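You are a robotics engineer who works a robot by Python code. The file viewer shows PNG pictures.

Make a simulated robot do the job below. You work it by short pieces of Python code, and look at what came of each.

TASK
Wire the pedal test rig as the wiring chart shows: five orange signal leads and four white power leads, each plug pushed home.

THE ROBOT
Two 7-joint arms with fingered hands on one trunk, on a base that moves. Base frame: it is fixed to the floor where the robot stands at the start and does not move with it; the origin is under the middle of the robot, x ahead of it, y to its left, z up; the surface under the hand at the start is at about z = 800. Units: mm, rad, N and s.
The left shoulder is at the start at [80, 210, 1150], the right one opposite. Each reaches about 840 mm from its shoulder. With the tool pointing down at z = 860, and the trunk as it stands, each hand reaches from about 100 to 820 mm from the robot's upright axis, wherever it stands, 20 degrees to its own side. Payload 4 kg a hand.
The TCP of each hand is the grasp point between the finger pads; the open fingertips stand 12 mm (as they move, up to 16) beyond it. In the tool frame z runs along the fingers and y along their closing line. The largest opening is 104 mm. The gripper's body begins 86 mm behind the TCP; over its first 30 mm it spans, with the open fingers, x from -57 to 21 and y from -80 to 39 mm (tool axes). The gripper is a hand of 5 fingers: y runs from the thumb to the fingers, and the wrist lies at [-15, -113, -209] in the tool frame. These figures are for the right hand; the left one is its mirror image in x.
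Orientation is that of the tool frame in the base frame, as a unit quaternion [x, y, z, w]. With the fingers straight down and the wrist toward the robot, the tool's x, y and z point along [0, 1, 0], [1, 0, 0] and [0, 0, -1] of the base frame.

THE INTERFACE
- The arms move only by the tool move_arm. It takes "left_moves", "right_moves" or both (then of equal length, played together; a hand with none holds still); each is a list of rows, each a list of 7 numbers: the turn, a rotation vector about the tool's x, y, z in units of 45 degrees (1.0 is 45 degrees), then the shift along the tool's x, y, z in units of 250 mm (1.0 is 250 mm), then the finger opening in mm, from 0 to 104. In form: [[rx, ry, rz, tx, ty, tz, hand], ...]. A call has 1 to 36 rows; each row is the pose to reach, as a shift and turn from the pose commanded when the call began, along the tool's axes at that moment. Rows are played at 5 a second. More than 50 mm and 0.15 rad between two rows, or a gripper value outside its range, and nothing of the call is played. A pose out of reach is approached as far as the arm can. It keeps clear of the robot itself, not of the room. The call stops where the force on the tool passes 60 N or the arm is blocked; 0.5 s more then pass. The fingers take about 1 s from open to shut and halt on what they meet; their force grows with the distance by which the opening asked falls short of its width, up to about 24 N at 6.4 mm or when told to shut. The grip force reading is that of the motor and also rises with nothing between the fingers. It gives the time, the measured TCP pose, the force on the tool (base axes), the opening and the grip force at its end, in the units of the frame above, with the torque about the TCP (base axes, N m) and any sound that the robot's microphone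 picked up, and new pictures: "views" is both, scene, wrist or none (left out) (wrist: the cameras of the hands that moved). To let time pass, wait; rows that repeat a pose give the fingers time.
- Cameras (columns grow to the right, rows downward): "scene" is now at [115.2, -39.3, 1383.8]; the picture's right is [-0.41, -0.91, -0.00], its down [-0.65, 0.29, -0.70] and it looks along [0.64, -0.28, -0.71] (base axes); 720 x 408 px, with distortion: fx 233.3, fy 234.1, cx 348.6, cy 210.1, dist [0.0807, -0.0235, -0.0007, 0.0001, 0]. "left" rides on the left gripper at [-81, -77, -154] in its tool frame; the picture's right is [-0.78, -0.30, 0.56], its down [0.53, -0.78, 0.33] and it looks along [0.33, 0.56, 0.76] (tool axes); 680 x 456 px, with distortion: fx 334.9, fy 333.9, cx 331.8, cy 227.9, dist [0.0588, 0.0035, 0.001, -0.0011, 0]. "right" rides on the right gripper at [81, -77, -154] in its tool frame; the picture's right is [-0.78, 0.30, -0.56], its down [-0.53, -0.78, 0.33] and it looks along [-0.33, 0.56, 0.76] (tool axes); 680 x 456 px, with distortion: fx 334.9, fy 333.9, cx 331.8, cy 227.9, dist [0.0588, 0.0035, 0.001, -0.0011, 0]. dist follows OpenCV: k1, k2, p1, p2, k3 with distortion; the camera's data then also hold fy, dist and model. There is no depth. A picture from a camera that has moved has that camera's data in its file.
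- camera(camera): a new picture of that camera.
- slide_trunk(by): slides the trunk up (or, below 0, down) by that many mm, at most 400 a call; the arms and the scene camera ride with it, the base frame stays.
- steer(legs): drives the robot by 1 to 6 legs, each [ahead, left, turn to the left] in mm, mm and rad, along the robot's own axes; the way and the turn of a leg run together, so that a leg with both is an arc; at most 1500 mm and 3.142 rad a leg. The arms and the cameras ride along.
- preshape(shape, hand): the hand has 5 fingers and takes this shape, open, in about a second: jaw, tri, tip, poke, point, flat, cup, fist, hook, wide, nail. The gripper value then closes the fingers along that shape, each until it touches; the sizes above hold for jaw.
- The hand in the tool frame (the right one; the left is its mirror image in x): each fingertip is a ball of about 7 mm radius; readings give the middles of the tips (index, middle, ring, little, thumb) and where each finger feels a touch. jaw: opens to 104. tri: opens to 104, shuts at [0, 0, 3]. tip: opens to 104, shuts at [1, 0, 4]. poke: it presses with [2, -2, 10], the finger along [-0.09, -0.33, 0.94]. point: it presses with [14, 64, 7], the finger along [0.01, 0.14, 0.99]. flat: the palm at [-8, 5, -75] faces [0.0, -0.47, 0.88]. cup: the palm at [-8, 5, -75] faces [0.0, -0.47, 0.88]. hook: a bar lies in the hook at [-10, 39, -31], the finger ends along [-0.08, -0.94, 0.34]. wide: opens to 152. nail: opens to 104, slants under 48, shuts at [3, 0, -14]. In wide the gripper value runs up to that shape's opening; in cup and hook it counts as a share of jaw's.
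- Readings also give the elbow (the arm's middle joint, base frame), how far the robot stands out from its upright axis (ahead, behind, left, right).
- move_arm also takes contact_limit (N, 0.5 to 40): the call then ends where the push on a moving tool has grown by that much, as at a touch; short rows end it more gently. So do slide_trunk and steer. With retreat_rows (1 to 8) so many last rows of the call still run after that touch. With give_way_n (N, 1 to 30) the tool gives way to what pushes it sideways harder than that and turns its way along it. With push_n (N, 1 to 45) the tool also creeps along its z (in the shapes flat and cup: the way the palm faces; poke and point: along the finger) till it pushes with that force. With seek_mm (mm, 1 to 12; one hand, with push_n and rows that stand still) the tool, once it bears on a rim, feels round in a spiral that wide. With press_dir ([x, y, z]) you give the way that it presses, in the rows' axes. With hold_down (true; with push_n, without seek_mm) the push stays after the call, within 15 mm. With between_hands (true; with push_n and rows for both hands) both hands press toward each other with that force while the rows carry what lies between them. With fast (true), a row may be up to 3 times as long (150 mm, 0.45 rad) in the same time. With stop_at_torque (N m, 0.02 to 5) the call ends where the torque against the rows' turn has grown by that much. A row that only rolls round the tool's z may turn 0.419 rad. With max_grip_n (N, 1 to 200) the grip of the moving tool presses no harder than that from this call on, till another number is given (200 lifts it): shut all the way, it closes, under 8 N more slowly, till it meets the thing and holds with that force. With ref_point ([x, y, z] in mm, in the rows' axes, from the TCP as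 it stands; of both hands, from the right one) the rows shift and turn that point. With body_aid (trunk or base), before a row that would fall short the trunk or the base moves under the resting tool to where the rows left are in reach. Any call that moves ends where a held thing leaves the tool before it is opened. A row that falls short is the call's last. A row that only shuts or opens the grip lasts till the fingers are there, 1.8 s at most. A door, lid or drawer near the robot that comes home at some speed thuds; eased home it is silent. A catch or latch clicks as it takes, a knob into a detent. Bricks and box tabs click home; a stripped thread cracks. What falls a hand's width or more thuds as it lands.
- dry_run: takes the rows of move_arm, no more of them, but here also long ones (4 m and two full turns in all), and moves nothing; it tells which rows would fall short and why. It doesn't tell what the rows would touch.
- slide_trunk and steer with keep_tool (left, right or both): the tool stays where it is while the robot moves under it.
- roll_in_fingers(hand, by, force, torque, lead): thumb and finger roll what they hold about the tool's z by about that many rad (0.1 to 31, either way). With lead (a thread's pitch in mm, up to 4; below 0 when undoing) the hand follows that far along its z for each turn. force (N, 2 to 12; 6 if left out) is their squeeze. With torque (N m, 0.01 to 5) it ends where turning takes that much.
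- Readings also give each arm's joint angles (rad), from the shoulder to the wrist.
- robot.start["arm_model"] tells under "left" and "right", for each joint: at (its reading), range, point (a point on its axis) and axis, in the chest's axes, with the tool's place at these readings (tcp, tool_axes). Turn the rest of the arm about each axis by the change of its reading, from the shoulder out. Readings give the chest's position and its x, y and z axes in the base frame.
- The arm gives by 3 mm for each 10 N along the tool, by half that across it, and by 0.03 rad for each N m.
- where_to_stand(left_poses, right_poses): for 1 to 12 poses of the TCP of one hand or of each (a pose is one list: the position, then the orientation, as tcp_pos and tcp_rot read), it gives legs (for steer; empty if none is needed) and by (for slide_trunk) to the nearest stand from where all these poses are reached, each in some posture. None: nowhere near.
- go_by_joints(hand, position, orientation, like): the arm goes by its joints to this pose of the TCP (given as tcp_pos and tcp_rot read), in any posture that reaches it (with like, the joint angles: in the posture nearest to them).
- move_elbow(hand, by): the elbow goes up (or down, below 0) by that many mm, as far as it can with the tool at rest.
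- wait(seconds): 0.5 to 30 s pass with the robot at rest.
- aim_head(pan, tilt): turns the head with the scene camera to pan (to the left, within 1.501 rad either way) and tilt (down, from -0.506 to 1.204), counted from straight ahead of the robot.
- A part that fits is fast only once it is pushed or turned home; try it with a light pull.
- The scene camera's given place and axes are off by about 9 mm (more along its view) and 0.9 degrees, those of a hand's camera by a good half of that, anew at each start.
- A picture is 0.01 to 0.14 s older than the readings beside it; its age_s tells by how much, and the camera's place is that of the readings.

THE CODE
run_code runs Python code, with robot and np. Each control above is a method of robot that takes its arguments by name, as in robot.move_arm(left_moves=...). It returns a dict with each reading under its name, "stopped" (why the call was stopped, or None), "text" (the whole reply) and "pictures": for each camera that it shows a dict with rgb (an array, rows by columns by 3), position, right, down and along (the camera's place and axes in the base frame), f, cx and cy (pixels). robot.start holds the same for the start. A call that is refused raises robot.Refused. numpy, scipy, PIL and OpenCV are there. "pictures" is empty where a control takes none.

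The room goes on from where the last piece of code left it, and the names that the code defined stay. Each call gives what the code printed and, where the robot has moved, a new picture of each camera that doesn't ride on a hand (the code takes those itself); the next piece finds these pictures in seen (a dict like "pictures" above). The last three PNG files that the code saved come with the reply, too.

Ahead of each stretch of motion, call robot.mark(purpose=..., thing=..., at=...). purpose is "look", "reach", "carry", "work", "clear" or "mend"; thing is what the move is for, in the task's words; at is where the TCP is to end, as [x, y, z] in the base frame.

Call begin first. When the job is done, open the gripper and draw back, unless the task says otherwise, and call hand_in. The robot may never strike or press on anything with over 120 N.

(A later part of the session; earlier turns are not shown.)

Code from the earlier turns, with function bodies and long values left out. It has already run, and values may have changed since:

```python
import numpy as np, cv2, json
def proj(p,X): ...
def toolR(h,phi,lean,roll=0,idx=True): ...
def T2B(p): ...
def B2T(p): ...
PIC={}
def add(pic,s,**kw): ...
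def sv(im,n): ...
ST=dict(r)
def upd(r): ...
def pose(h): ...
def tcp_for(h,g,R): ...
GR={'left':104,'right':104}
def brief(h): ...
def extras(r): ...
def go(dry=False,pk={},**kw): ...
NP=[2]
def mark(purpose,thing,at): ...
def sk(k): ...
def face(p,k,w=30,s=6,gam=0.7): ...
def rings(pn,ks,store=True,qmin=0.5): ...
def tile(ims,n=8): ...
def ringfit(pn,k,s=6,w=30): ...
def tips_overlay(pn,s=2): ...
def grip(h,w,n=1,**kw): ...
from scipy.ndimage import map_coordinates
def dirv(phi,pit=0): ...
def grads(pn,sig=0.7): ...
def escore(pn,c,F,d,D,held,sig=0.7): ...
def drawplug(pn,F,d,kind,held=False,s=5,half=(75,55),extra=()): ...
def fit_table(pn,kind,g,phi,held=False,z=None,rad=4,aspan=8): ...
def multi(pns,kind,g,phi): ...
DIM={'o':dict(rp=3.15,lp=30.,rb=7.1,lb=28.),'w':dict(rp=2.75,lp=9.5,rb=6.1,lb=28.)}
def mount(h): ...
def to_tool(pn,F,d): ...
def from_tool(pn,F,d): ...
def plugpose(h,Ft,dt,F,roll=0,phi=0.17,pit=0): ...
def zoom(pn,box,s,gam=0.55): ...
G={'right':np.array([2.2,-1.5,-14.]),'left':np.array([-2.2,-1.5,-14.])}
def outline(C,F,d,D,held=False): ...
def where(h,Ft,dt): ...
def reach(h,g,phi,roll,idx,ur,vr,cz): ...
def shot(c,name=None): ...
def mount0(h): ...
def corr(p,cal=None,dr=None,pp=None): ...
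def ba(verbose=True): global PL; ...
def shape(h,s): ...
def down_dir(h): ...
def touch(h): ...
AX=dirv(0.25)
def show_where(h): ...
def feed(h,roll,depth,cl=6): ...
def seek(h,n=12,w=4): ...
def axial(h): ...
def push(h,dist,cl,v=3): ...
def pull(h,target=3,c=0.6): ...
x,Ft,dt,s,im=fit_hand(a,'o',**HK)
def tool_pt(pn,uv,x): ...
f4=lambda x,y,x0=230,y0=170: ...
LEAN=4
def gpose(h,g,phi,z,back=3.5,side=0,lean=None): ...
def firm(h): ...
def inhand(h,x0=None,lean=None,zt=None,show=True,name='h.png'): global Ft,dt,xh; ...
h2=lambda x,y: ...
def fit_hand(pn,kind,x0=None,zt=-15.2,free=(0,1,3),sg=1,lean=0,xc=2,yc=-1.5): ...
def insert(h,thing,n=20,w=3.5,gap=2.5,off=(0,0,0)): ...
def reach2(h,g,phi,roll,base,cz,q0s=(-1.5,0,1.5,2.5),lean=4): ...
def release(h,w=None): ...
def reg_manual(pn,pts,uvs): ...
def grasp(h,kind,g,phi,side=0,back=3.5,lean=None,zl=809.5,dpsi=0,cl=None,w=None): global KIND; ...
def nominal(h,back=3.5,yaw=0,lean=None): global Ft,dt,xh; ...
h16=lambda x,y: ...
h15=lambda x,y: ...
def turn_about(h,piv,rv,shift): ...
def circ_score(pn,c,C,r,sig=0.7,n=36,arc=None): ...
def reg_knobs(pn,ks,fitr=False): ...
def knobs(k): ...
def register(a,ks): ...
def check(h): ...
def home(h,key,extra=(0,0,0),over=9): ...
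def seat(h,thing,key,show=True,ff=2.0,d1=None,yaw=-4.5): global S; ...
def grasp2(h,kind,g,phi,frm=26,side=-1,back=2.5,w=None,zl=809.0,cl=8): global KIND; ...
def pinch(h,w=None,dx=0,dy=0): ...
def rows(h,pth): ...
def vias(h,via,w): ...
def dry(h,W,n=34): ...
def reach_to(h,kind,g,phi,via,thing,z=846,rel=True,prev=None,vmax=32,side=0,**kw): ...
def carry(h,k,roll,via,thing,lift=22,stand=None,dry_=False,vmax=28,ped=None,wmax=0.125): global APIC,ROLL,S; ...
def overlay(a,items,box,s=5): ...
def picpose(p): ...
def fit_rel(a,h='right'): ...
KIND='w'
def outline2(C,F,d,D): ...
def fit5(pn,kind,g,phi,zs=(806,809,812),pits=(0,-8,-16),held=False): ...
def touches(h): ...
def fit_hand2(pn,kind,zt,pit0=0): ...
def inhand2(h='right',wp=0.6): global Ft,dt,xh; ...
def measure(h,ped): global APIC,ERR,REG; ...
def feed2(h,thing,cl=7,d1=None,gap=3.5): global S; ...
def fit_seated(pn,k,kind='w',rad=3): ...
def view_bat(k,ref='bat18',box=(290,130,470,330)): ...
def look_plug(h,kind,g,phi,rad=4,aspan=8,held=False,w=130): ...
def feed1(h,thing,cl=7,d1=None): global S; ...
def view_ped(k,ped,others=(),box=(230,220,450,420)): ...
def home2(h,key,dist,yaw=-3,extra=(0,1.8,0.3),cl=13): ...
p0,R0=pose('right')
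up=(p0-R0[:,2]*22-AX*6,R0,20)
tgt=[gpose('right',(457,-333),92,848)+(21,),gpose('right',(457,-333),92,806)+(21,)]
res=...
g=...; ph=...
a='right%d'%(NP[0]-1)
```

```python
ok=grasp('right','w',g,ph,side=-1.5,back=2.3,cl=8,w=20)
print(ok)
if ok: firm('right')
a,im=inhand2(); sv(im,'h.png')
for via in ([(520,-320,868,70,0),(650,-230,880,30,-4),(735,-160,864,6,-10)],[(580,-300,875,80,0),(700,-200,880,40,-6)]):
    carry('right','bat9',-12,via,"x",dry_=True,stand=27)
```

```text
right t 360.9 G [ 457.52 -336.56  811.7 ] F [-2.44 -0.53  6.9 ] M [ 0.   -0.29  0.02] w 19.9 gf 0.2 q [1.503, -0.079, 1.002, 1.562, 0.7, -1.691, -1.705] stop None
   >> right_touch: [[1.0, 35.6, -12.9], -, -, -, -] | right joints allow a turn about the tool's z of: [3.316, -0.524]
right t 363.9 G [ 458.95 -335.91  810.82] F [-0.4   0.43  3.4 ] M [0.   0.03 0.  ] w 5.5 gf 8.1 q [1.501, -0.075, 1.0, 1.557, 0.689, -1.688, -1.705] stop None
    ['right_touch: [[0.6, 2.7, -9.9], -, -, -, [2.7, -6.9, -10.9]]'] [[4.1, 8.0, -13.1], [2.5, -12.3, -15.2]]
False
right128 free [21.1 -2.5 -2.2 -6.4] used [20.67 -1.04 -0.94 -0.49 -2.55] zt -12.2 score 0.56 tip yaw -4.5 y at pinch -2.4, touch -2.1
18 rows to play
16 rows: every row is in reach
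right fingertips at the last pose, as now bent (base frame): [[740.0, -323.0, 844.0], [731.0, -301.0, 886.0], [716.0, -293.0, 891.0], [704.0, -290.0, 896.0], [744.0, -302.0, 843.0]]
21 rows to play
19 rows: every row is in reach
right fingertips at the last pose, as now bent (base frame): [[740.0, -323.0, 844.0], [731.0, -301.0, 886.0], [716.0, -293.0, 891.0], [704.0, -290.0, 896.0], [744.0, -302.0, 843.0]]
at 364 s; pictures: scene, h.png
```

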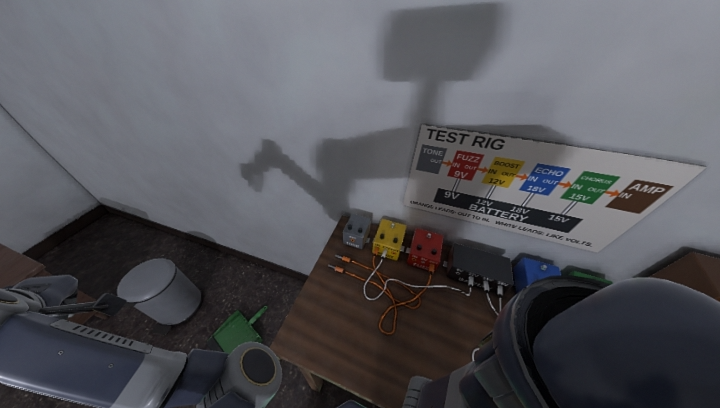

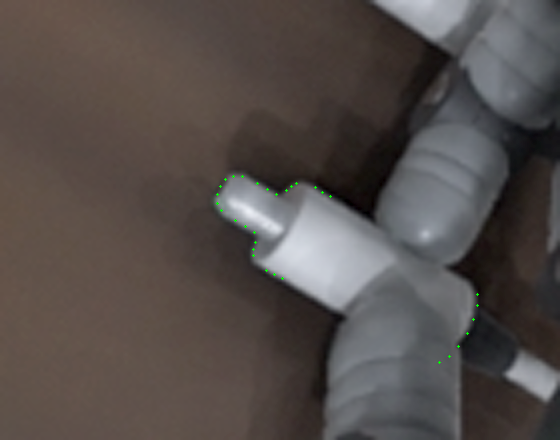

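```python
mark("mend","white power lead (Fuzz 9V), first plug",pose('right')[0]+[-8,2,-4])
p0,R0=pose('right')
go(right=[(p0+[-8,0,0.5],R0,0)],pk=dict(vmax=5))
r=upd(robot.move_arm(right_moves=[[0,0,0,dx/250,0,0,x] for dx,x in ((0,17),(1.5,17),(2.5,17),(2.5,17),(2.5,17),(2.5,0),(2.5,0),(2.5,0))],push_n=4,press_dir=down_dir('right'),max_grip_n=8)); GR['right']=0; brief('right'); print(touch('right'))
p,R=pose('right')
if (p+R@G['right'])[2]<808: firm('right')
a,im=inhand2(); sv(im,'h.png')
```

```text
right t 365.7 G [ 449.15 -336.57  809.42] F [-0.42 -0.91  2.6 ] M [-0.02 -0.   -0.01] w 5.1 gf 7.7 q [1.513, -0.063, 1.03, 1.55, 0.674, -1.712, -1.738] stop None
   >> right_touch: [[0.3, 2.8, -10.1], -, -, -, [1.6, -7.1, -10.9]] | right joints allow a turn about the tool's z of: [3.316, -0.524]
right t 368.4 G [ 450.2  -334.73  805.42] F [0.74 0.36 2.5 ] M [-0.03 -0.01  0.  ] w 10.4 gf 8.2 q [1.51, -0.08, 1.019, 1.545, 0.689, -1.691, -1.737] stop None
['right_touch: [[5.9, 8.9, -12.7], -, -, -, [2.9, -7.2, -15.0]]']
right t 369.3 G [ 451.26 -333.68  806.22] F [0.37 0.18 3.1 ] M [ 0.03 -0.03  0.01] w 7.0 gf 24.7 q [1.51, -0.079, 1.019, 1.545, 0.691, -1.693, -1.735] stop None
    ['right_touch: [[3.8, 5.7, -13.2], -, -, -, [1.2, -6.5, -14.5]]'] [[3.6, 9.0, -14.1], [2.2, -11.1, -15.6]]
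right129 free [18.2  0.3 -7.1 -1.4] used [17.98 -0.29  0.15 -6.27  0.47] zt -14.3 score 0.60 tip yaw -4.0 y at pinch 0.2, touch -0.4
at 369 s; pictures: scene, h.png
```

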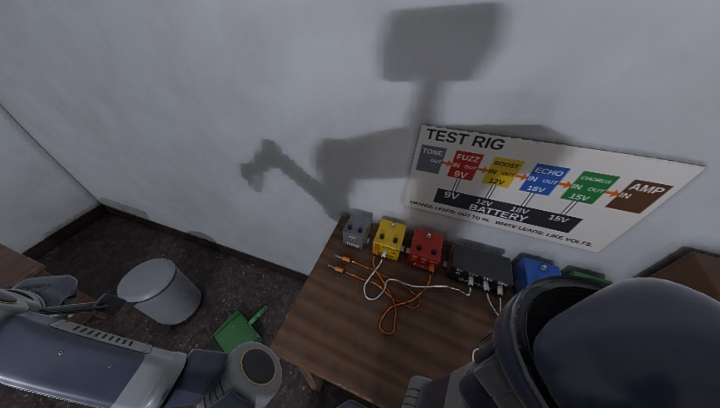

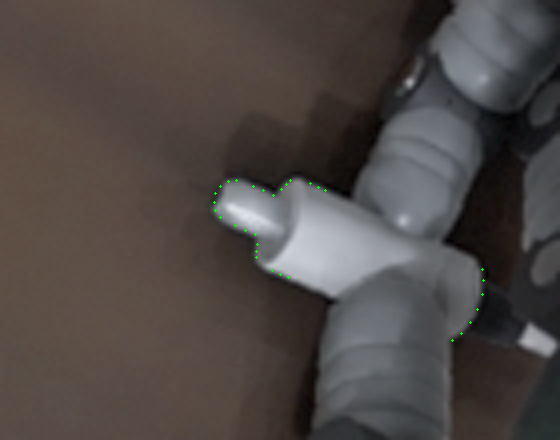

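```python
ok=carry('right','bat9',-12,[(500,-285,878,72,0),(630,-200,892,32,-4),(745,-152,870,6,-10)],"white power lead, plug for Battery 9V",ped=None,stand=25)
print(ok)
if ok:
    a=APIC; F,dd=from_tool(a,Ft,dt); off=F-where('right',Ft,dt)[0]
    for k in ('bat12','bat18'):
        x,s,e2,los=fit_seated(a,k); print(k,x,s,e2,'off on e2',off@e2)
    sv(overlay(a,[(sk(j)+off,AX,'w',(0,255,0)) for j in ('bat12','bat15','bat18')]+[(sk('bat9')+off-AX*25,AX,'w',(0,255,255))],(270,100,450,330),5),'a.png')
```

```text
19 rows to play
16 rows: every row is in reach
right fingertips at the last pose, as now bent (base frame): [[742.0, -322.0, 844.0], [732.0, -297.0, 883.0], [717.0, -288.0, 887.0], [706.0, -283.0, 891.0], [746.0, -302.0, 841.0]]
right t 373.8 G [ 758.47 -148.93  842.04] F [ 0.27 -0.76  0.1 ] M [ 0.01  0.01 -0.02] w 5.9 gf 23.9 q [1.264, 0.407, -1.159, 1.292, -0.356, -1.943, 2.208] stop None
   >> right_touch: [[2.8, 6.0, -11.6], -, -, -, [4.5, -5.1, -14.0]] | right joints allow a turn about the tool's z of: [0.175, -2.618]
right130 free [18.9 -0.7  1.9  5.3] used [18.88  1.27  1.49  1.52  4.52] zt -13.6 score 0.36 tip yaw 1.8 y at pinch -0.7, touch 0.5
   F-S [-26.14  -4.49  -1.67] yaw -8.2 pitch -2.1
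   camera-reading [ 0.73 -1.5   0.18] ERR [-0.73  1.5  -0.18]
True
bat12 [ 0.44 -0.33] 0.4690069194979187 [-0.    0.69 -0.72] off on e2 -1.1685191307694298
bat18 [ 0.42 -0.39] 0.5273714037541974 [-0.    0.52 -0.86] off on e2 -0.9277394398589055
at 374 s; pictures: scene, r.png, a.png
```

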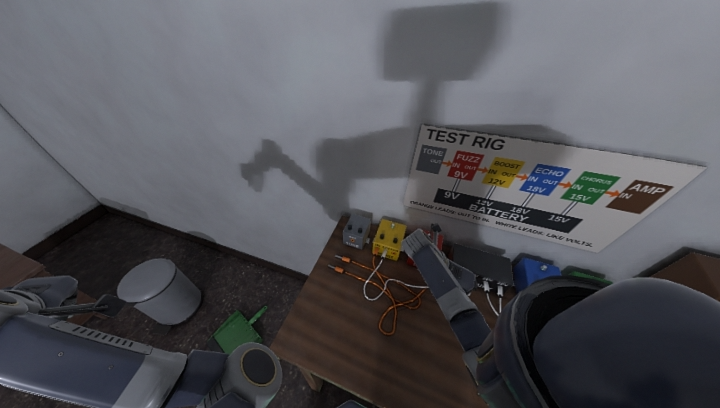

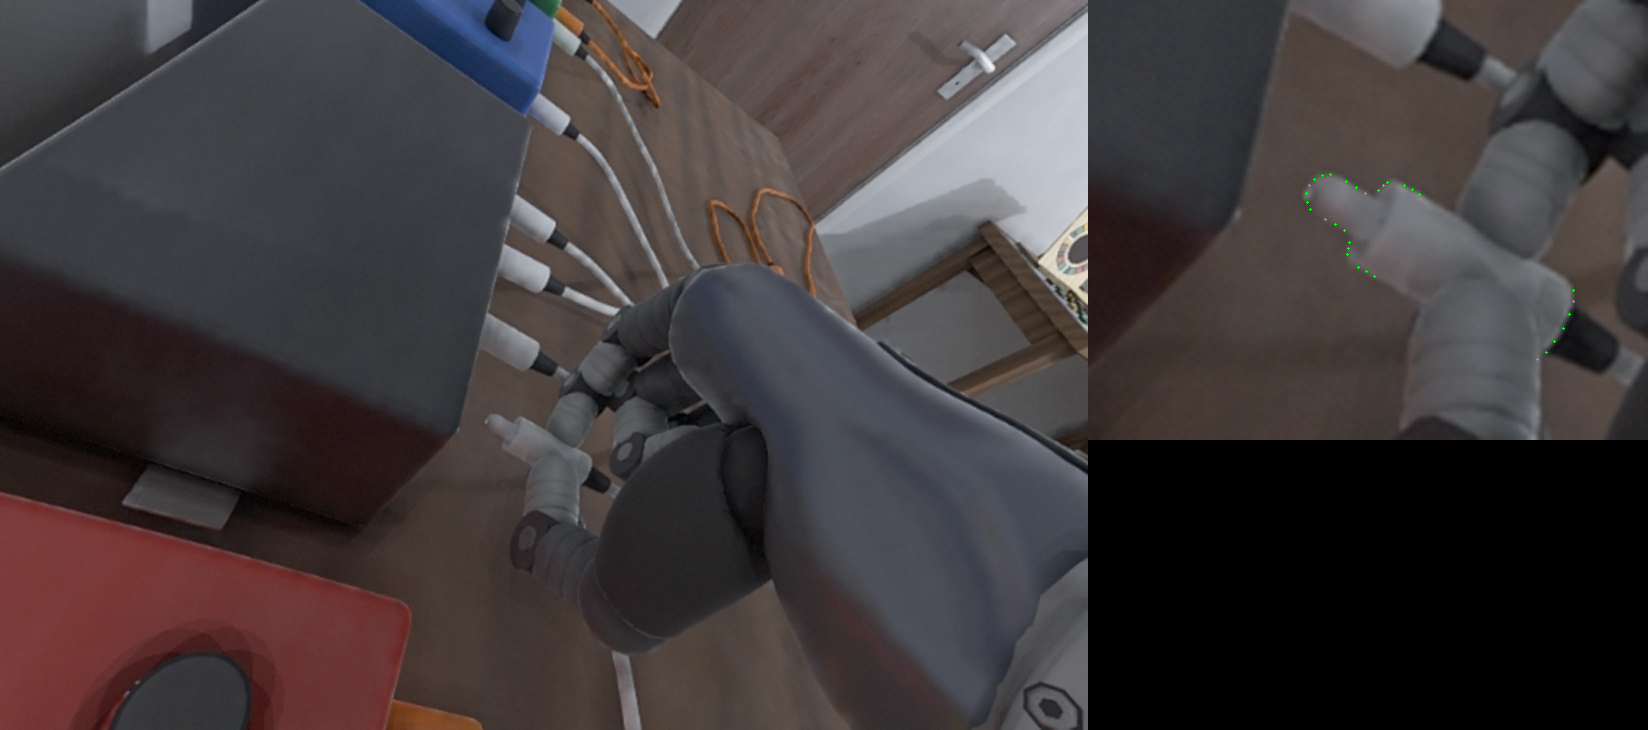

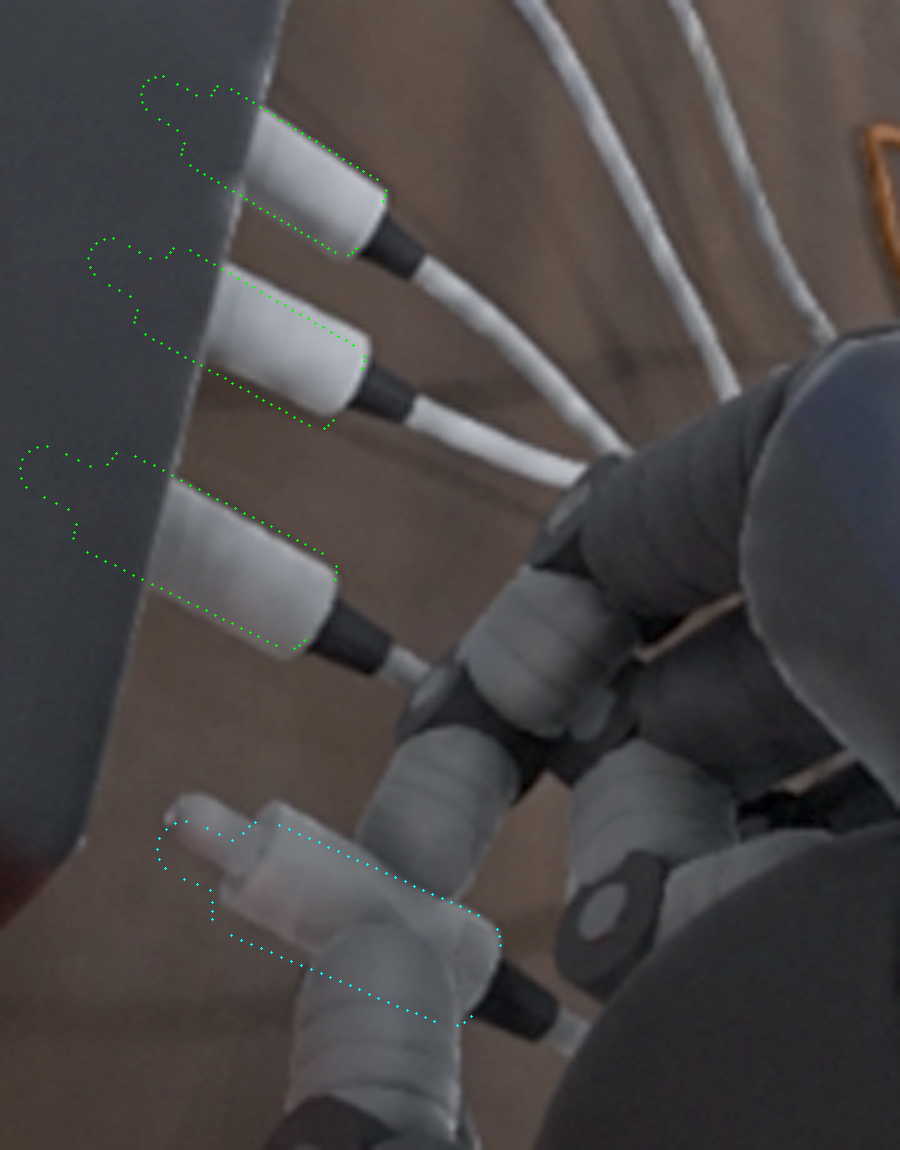

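```python
def relief_s(pn,F,d,smin=33,smax=46):
    """distance from the shoulder to the black-to-cord boundary, along the given axis (world)"""
    c=corr(PIC[pn]); im=c['rgb'].astype(float).max(2); C=B2T(c['position'])
    A=F-d*40; v=A-C; vp=v-d*(v@d); vp/=np.linalg.norm(vp); n=np.cross(d,vp)
    ss=np.arange(smin,smax,0.1); prof=0
    for t in (-0.5,0,0.5):
        P=np.array([F-d*s+2.4*(-vp*np.cos(t)+n*np.sin(t)) for s in ss]); uv=proj(c,T2B(P)); prof=prof+map_coordinates(im,[uv[:,1],uv[:,0]],order=3)
    from scipy.ndimage import gaussian_filter1d
    gr=gaussian_filter1d(prof,4,order=1); i=int(np.argmax(gr)); return ss[i],gr[i]
def tip_s(pn,F,d,D):
    c=corr(PIC[pn]); im=c['rgb'].astype(float); ss=np.arange(D['lp']-4,D['lp']+4,0.1)
    uv=proj(c,T2B(np.array([F+d*s for s in ss])))
    from scipy.ndimage import gaussian_filter1d
    gr=sum(gaussian_filter1d(map_coordinates(im[...,ch],[uv[:,1],uv[:,0]],order=3),4,order=1)**2 for ch in range(3)); i=int(np.argmax(gr)); return ss[i],gr[i]**.5
tl=[]
for n,zt in [('right95',-14.3),('right96',-14.3),('right121',-14.3),('right129',-14.3),('right113',-14.5),('right97',-13.7),('right114',-14.5),('right122',-14.6),('right130',-13.6)]:
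    x,F_,d_,s,im=fit_hand(n,'w',None,zt=zt,lean=LEAN,xc=2,yc=-1.5); F,d=from_tool(n,F_,d_)
    a1=relief_s(n,F,d); a2=tip_s(n,F,d,DIM['w']); print(n,np.round(x,1),'relief %.1f (%.1f) tip %.1f (%.1f) total %.1f'%(*a1,*a2,a1[0]+a2[0]))
    tl.append(zoom(n,(295,250,405,325),5,0.6))
sv(np.vstack([np.hstack(tl[i:i+3]) for i in (0,3,6)]),'a.png')
```

```text
right95 [13.6 -0.4  0.  -5.   0. ] relief 38.3 (5.4) tip 8.7 (9.4) total 47.0
right96 [16.6 -1.1  0.  -7.9  0. ] relief 38.7 (8.7) tip 8.9 (9.9) total 47.6
right121 [16.8  0.3  0.  -2.3  0. ] relief 38.4 (9.0) tip 8.9 (8.7) total 47.3
right129 [18.  -0.3  0.  -6.5  0. ] relief 38.5 (20.7) tip 8.8 (13.1) total 47.3
right113 [19.  -0.9  0.  -6.3  0. ] relief 39.4 (12.2) tip 9.5 (8.1) total 48.9
right97 [18.5  0.   0.   1.4  0. ] relief 38.5 (13.8) tip 9.0 (3.7) total 47.5
right114 [19.2 -1.6  0.  -6.7  0. ] relief 39.4 (10.0) tip 9.3 (5.4) total 48.7
right122 [18.2  0.1  0.   0.9  0. ] relief 38.7 (14.9) tip 9.1 (6.9) total 47.8
right130 [19.3  0.5  0.   0.8  0. ] relief 39.0 (8.9) tip 9.8 (3.4) total 48.8
at 374 s; pictures: a.png
```

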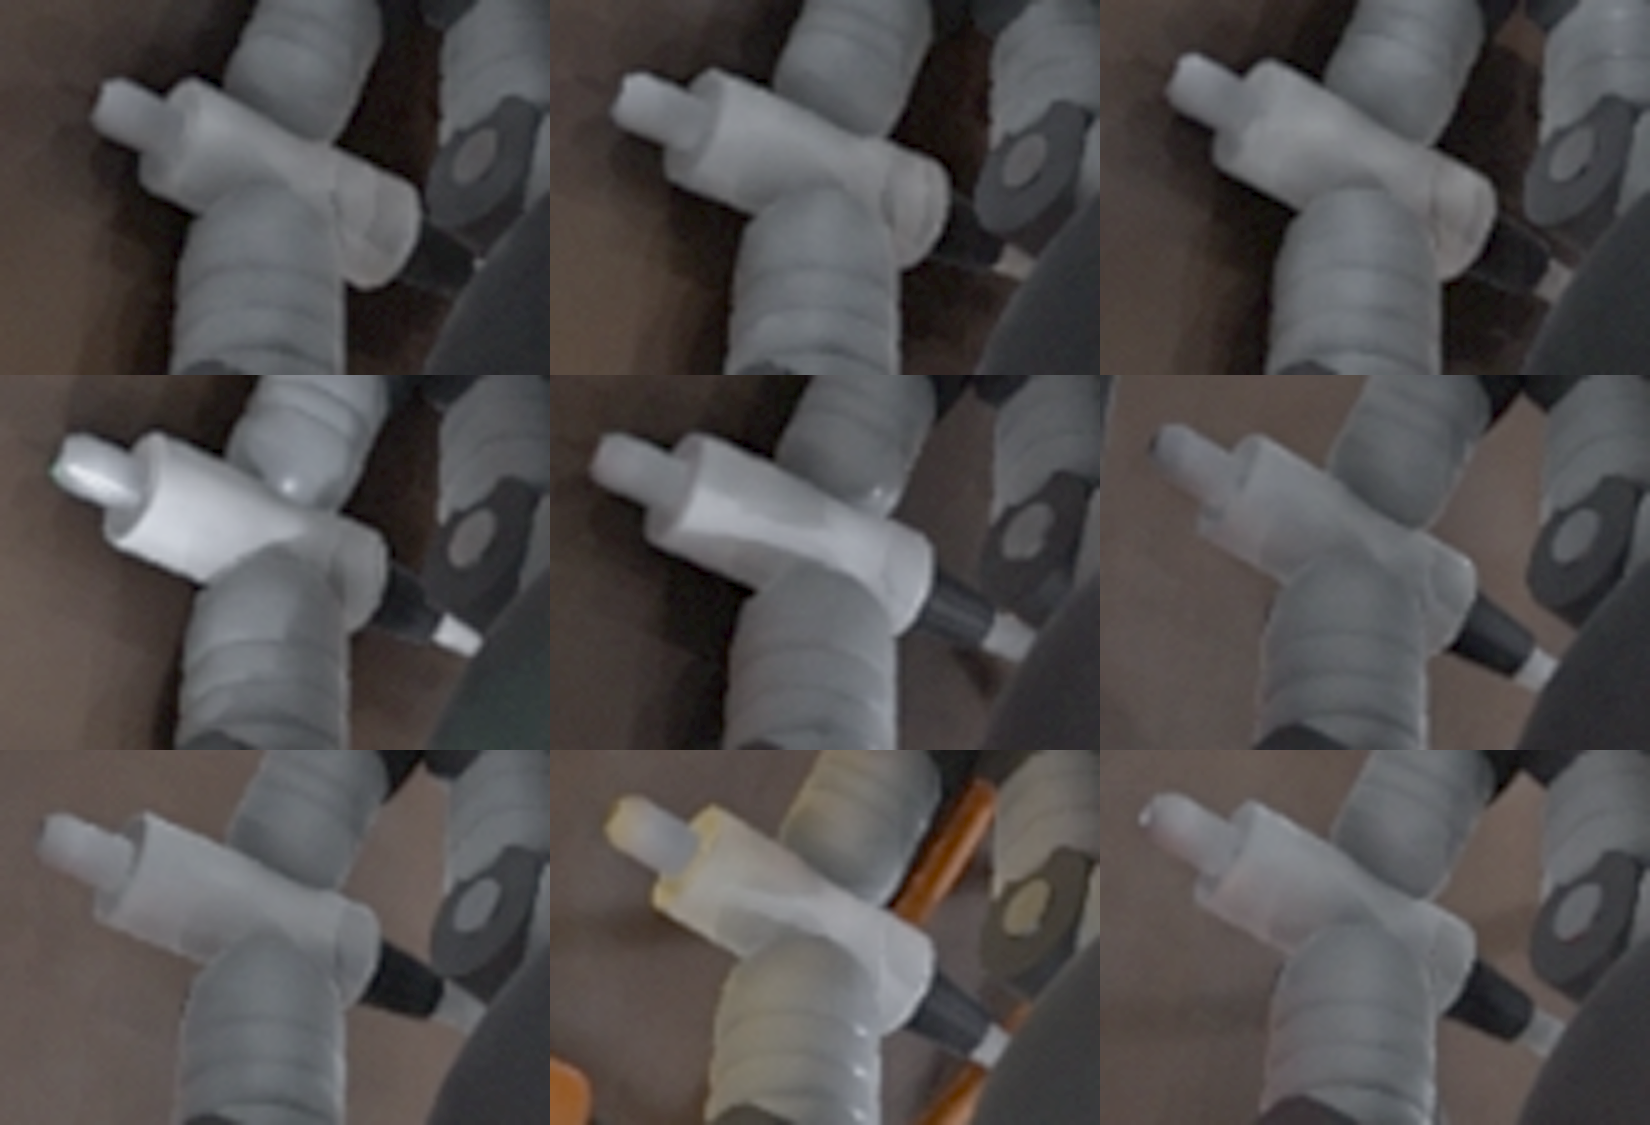

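```python
xh,Ft,dt,s,im=fit_hand(APIC,'w',[18.9,1,18.9*np.sin(np.radians(3.7)),1,3.7],zt=-13.6,lean=LEAN,xc=2,yc=-1.5); print(xh,s)
ERR=np.array([0,1.9,0.65])
depth,r=feed1('right',"white power lead, plug into Battery 9V")
def view_bat(k,ref='bat18',box=(290,100,470,330)):
    a=shot('right'); x,s,e2,los=fit_seated(a,ref); o=AX*x[0]+e2*x[1]; print(x,s)
    sv(overlay(a,[(sk(j)+o,AX,'w',(0,255,255) if j==k else (0,255,0)) for j in ['bat9','bat12','bat15','bat18']],box,5),'a.png')
view_bat('bat9')
```

```text
[18.9   1.18  1.22  1.11  3.7 ] 0.35833330688626797
right t 376.1 G [ 776.9  -144.76  842.75] F [-1.91  0.3   0.3 ] M [ 0.03 -0.05  0.  ] w 5.2 gf 24.1 q [1.299, 0.401, -1.204, 1.311, -0.408, -1.85, 2.129] stop stopped in row 9 (right hand): the force on the tool changed by as much as was asked; the commanded pose now lies on the row's line, as far along as the tool got
   >> right_touch: [[2.0, 5.4, -10.3], -, -, -, [1.9, -5.8, -12.2]] | right joints allow a turn about the tool's z of: [1.571, -0.524] | stopped in row 9 (right hand): the force on the tool changed by as much as was asked; the commanded pose now lies on the row's line, as far along as the tool got
   F-S [-7.38  0.42 -1.03] yaw 0.1 pitch -0.3
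   depth 1.8
[ 0.94 -0.12] 0.5265819953008397
at 376 s; pictures: scene, a.png
```

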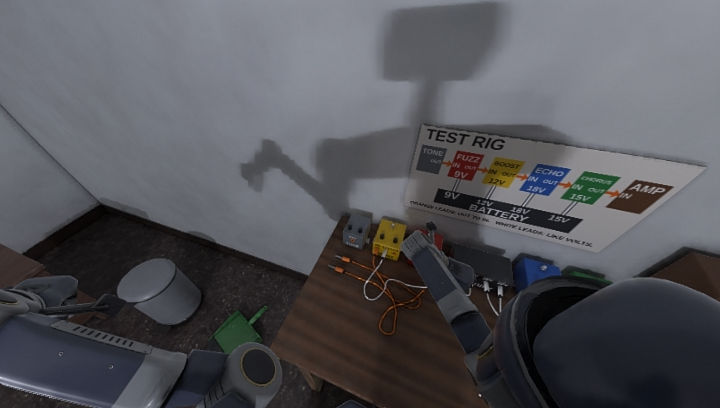

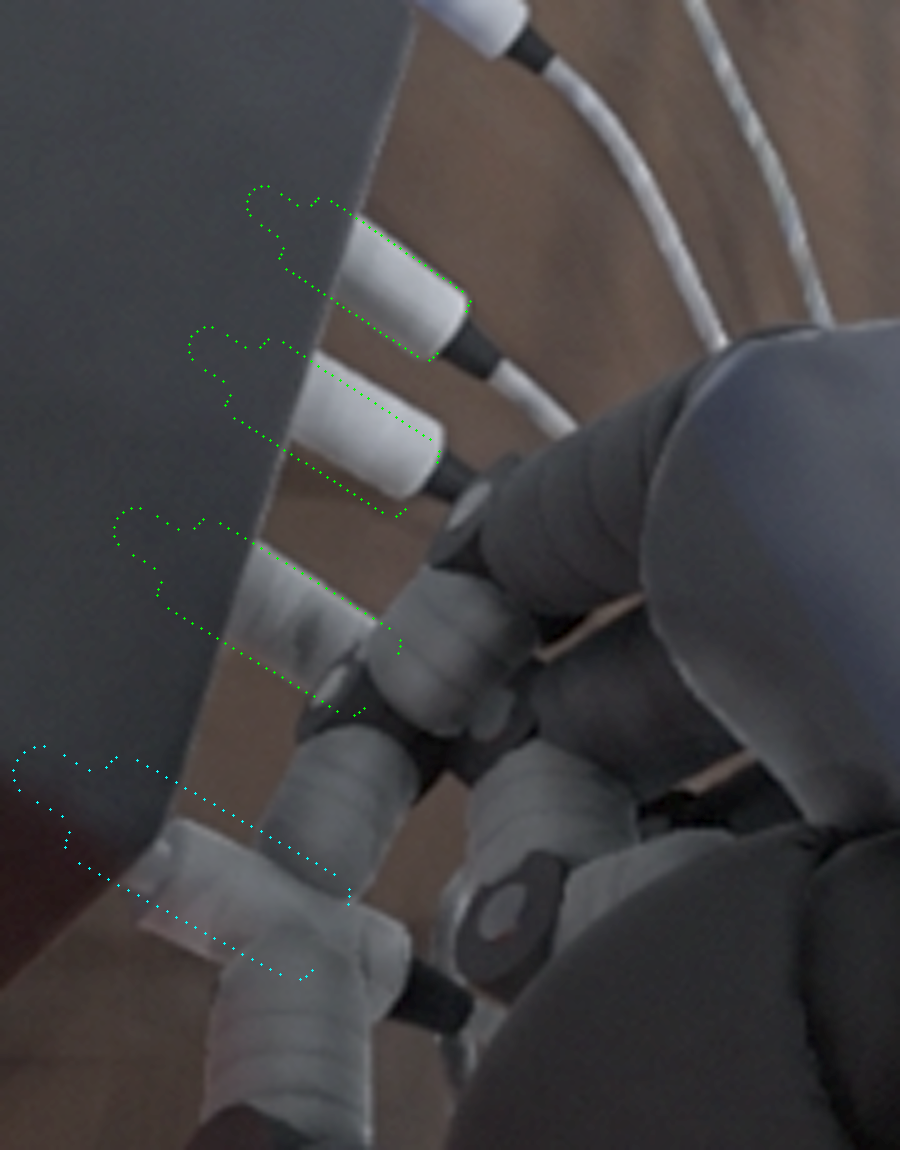

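```python
p0,R0=pose('right'); R=toolR('right',0,LEAN,0)
mark("mend","white power lead, plug for Battery 9V",tcp_for('right',[832,-160,875],R))
W=[(p0+[-10,0,6],R0,0),(tcp_for('right',[772,-150,884],toolR('right',0,LEAN,-6)),toolR('right',0,LEAN,-6),0),(tcp_for('right',[820,-158,893],R),R,0),(tcp_for('right',[832,-160,883],R),R,0)]
if dry('right',W):
    r=go(right=W,pk=dict(vmax=16,wmax=0.08))
    r=upd(robot.move_arm(right_moves=[[0,0,0,0,0,0,0]]*3,push_n=3,press_dir=down_dir('right'))); brief('right'); print(touch('right'))
    a=shot('right'); sv(zoom(a,(200,150,500,380),4,0.7),'a.png')
```

```text
5 rows: every row is in reach
right fingertips at the last pose, as now bent (base frame): [[779.0, -342.0, 884.0], [766.0, -327.0, 927.0], [750.0, -321.0, 934.0], [738.0, -318.0, 937.0], [781.0, -323.0, 886.0]]
right t 379.1 G [ 831.89 -158.77  882.12] F [ 0.25  0.26 -1.2 ] M [ 0.01 -0.02 -0.01] w 5.5 gf 23.8 q [1.253, 0.586, -1.002, 1.288, -0.136, -1.84, 1.974] stop None
   >> right_touch: [[2.1, 4.6, -11.3], -, -, -, [2.5, -5.6, -13.1]] | right joints allow a turn about the tool's z of: [1.222, -4.712]
right t 380.0 G [ 831.74 -159.49  880.62] F [-0.98 -0.21  0.4 ] M [-0.02 -0.06  0.03] w 5.5 gf 23.9 q [1.251, 0.585, -1.002, 1.279, -0.138, -1.833, 1.977] stop None
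['right_touch: [[2.1, 4.4, -10.6], -, -, -, [3.2, -5.8, -14.5]]']
at 380 s; pictures: scene, a.png
```

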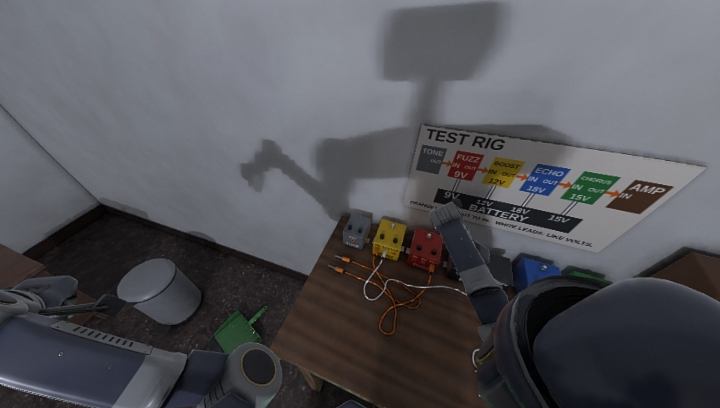

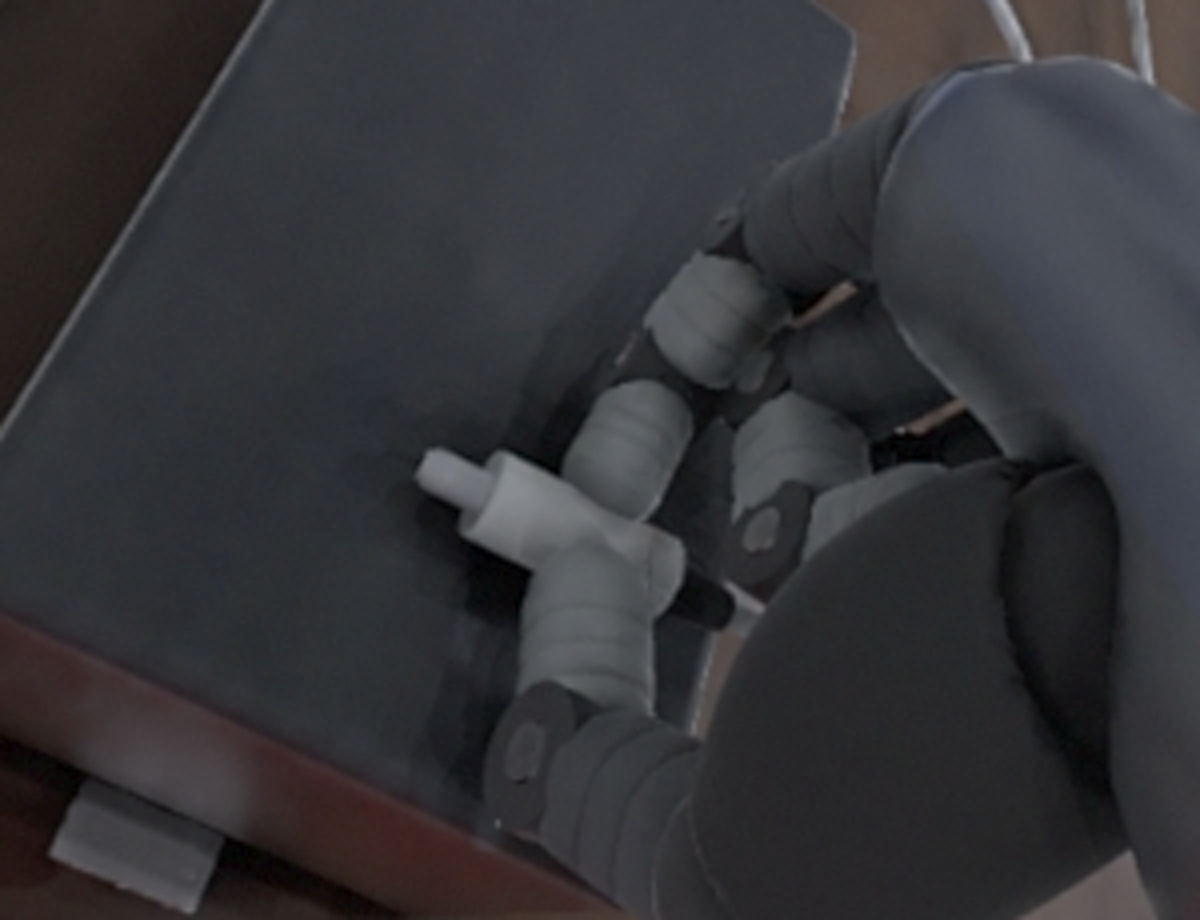

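```python
r=upd(robot.move_arm(right_moves=[[0,0,0,0,0,0,0]]*7,push_n=6,press_dir=down_dir('right'),max_grip_n=3)); brief('right'); print(touch('right'),np.array(ST['right_fingertips'])[[0,4]].tolist()); extras(r)
def pitch_len(a,zt):
    x,F_,d_,s,im=fit_hand(a,'w',None,zt=zt,lean=LEAN,xc=2,yc=-1.5); F,d=from_tool(a,F_,d_)
    L=relief_s(a,F,d)[0]+tip_s(a,F,d,DIM['w'])[0]; return np.degrees((L/47.35-1)/0.43),x
a=shot('right'); print(pitch_len(a,touches('right')[:,2].mean()-0.5)); sv(zoom(a,(200,150,500,380),4,0.7),'a.png')
```

```text
right t 382.0 G [ 831.76 -158.76  876.12] F [-0.52  0.5   6.5 ] M [ 0.02 -0.02  0.03] w 7.7 gf 2.8 q [1.25, 0.581, -1.0, 1.272, -0.141, -1.82, 1.981] stop None
['right_touch: [[2.4, 3.6, -12.8], -, -, -, [3.2, -6.9, -13.8]]'] [[3.8, 9.3, -14.9], [3.0, -13.3, -16.0]]
   >> left_mean force: [-0.03, 0.07, 0.09] | right_mean force: [-0.3, 0.5, 3.87] | right_touch: [[2.4, 3.6, -12.8], -, -, -, [3.2, -6.9, -13.8]] | right joints allow a turn about the tool's z of: [1.396, -4.712]
(np.float64(-0.14070327229931726), array([18.11, -0.95,  0.  , -3.  ,  0.  ]))
at 382 s; pictures: scene, a.png
```

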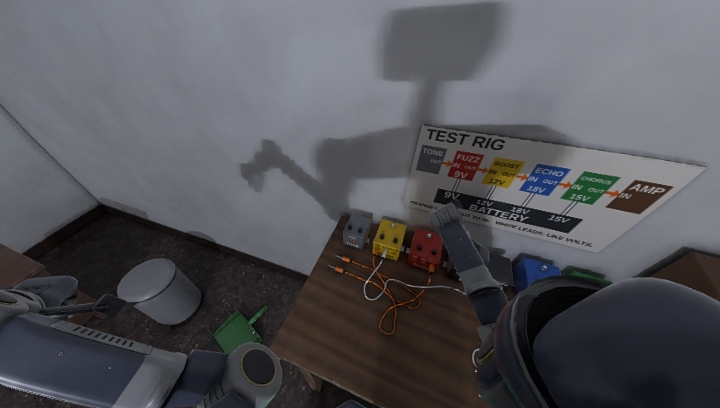

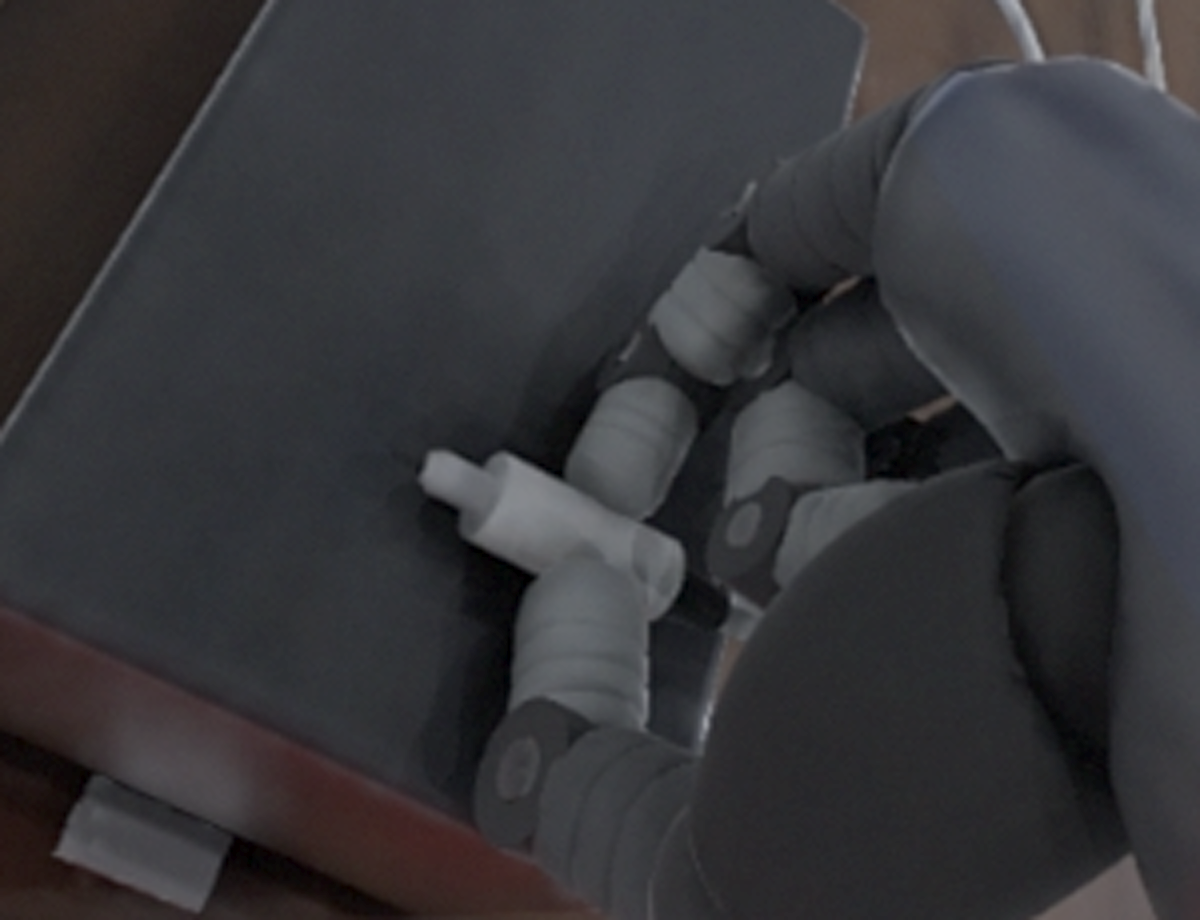

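```python
r=upd(robot.move_arm(right_moves=[[0,0,0,0,0,0,0]]*3,push_n=8,press_dir=down_dir('right'),max_grip_n=2)); brief('right'); print(touch('right'),np.array(ST['right_fingertips'])[[0,4]].tolist())
r=upd(robot.move_arm(right_moves=[[0,0,0,0,0,0,0]]*2,push_n=5,press_dir=down_dir('right'),max_grip_n=200)); brief('right'); print(touch('right'),np.array(ST['right_fingertips'])[[0,4]].tolist())
def inhand2(h='right',wp=0.6):
    """in-hand pose from a picture and the touches"""
    global Ft,dt,xh
    a=shot(h); t=touches(h); zt=t[:,2].mean() if len(t)==2 else -13.5
    z0=-13.4 if KIND=='w' else -14.2
    zt=0.6*zt+0.4*z0-0.6
    out,F,d,im=fit_hand2(a,KIND,zt); x=out[0][1]; pit=(x[3]+2.2)*wp; pl=None
    if KIND=='w': pl=pitch_len(a,zt)[0]; pit=0.7*pl+0.3*pit
    x5,Ft,dt,s,im=fit_hand(a,KIND,[x[0],0,x[0]*np.sin(np.radians(pit)),x[2],pit],zt=zt,lean=LEAN,xc=2,yc=-1.5)
    xh=x5; tp=np.array(ST[h+'_fingertips'])[[0,4]]
    print(a,'free',np.round(x,1),'pl',pl,'used',x5,'zt %.1f score %.2f'%(zt,s),'tip yaw %.1f'%np.degrees(-np.arctan2(tp[0,0]-tp[1,0],tp[0,1]-tp[1,1])),'y at pinch %.1f, touch %.1f'%(-1.5+x5[1]-x5[0]*np.tan(np.radians(x5[3])),t[:,1].mean()))
    return a,im
a,im=inhand2(); sv(im,'h.png')
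```

```text
right t 382.9 G [ 832.09 -159.51  876.03] F [0.01 0.92 5.5 ] M [ 0.   -0.01  0.01] w 8.4 gf 2.1 q [1.248, 0.579, -1.0, 1.269, -0.143, -1.819, 1.983] stop None
['right_touch: [[2.1, 4.9, -14.2], -, -, -, [2.5, -7.6, -14.3]]'] [[3.4, 10.1, -13.7], [3.0, -13.3, -16.0]]
right t 383.8 G [ 831.68 -159.5   876.03] F [1.1  1.06 4.5 ] M [-0.03  0.01 -0.01] w 6.9 gf 23.5 q [1.248, 0.579, -1.0, 1.271, -0.143, -1.82, 1.983] stop None
['right_touch: [[3.1, 5.5, -13.1], -, -, -, [3.6, -5.5, -14.3]]'] [[4.9, 8.9, -13.6], [2.3, -10.6, -15.7]]
right134 free [18.3 -0.3 -4.1 -1.6] pl 0.14070327229967228 used [18.14  0.24  0.06 -3.22  0.2 ] zt -14.2 score 0.54 tip yaw -7.6 y at pinch -0.2, touch 0.0
at 384 s; pictures: scene, h.png
```

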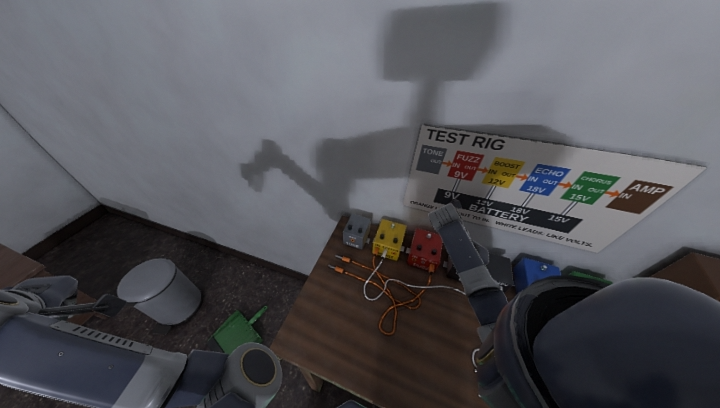

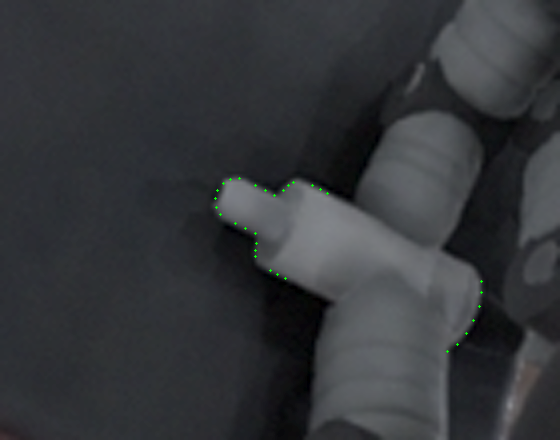

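```python
ok=carry('right','bat9',-12,[(800,-153,888,0,-4),(779,-147,872,0,-9),(781,-146.5,850,0,-12)],"white power lead, plug for Battery 9V",lift=9,vmax=16,wmax=0.08,ped=None,stand=16)
def align_bat(k,refs=('bat12','bat18')):
    """image-down offset of the pin's tip from the socket's axis, from the seated neighbours"""
    a=APIC; F,dd=from_tool(a,Ft,dt); Fr=where('right',Ft,dt)[0]; off=F-Fr; v=[]
    for j in refs:
        x,s,e2,los=fit_seated(a,j); print(j,x,s,e2,'in reading terms %.2f'%(x[1]-off@e2)); v.append(x[1]-off@e2)
    C=B2T(corr(PIC[a])['position']); los=sk(k)-C; e2=np.cross(AX,los); e2/=np.linalg.norm(e2); e2*=-np.sign(e2[2]); e3=np.cross(AX,e2); e3*=np.sign(e3[2])
    o=off+e2*np.mean(v)
    sv(overlay(a,[(sk(j)+o,AX,'w',(0,255,0)) for j in ('bat12','bat15','bat18')]+[(sk(k)+o+AX*(Fr-sk(k))[0],AX,'w',(0,255,255))],(270,100,450,330),5),'a.png')
    print('e2',e2,'e3',e3,'F-map (reading): down %.2f los-up %.2f;'%((Fr-sk(k))@e2,(Fr-sk(k))@e3),'picture: los-up %.2f'%((F-sk(k))@e3),'socket down %.2f'%np.mean(v))
    return e2,e3,np.mean(v)
if ok: e2,e3,dn=align_bat('bat9')
```

```text
11 rows to play
6 rows: every row is in reach
right fingertips at the last pose, as now bent (base frame): [[743.0, -321.0, 843.0], [733.0, -296.0, 881.0], [717.0, -290.0, 887.0], [706.0, -285.0, 890.0], [746.0, -301.0, 841.0]]
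right t 386.5 G [ 766.28 -145.95  840.72] F [ 0.33 -1.05  0.8 ] M [ 0.02 -0.02  0.  ] w 6.6 gf 24.2 q [1.232, 0.421, -1.133, 1.271, -0.356, -1.918, 2.154] stop None
   >> right_touch: [[3.4, 4.9, -12.6], -, -, -, [3.8, -5.9, -13.6]] | right joints allow a turn about the tool's z of: [0.349, -5.411]
right135 free [18.4 -0.1 -7.5 -7.4] pl -2.954768718289464 used [18.08 -0.33 -0.96 -6.81 -3.01] zt -13.8 score 0.32 tip yaw -8.6 y at pinch 0.3, touch -0.5
   F-S [-18.93   1.53  -1.27] yaw 4.3 pitch 1.9
   camera-reading [ 2.8   0.74 -0.2 ] ERR [-2.8  -0.74  0.2 ]
bat12 [1.26 1.63] 0.473398518194887 [-0.    0.66 -0.75] in reading terms 1.00
bat18 [1.68 1.41] 0.5247805414573549 [-0.    0.49 -0.87] in reading terms 0.87
e2 [-0.    0.78 -0.63] e3 [-0.    0.63  0.78] F-map (reading): down 2.06 los-up 0.03; picture: los-up 0.34 socket down 0.94
at 386 s; pictures: scene, r.png, a.png
```

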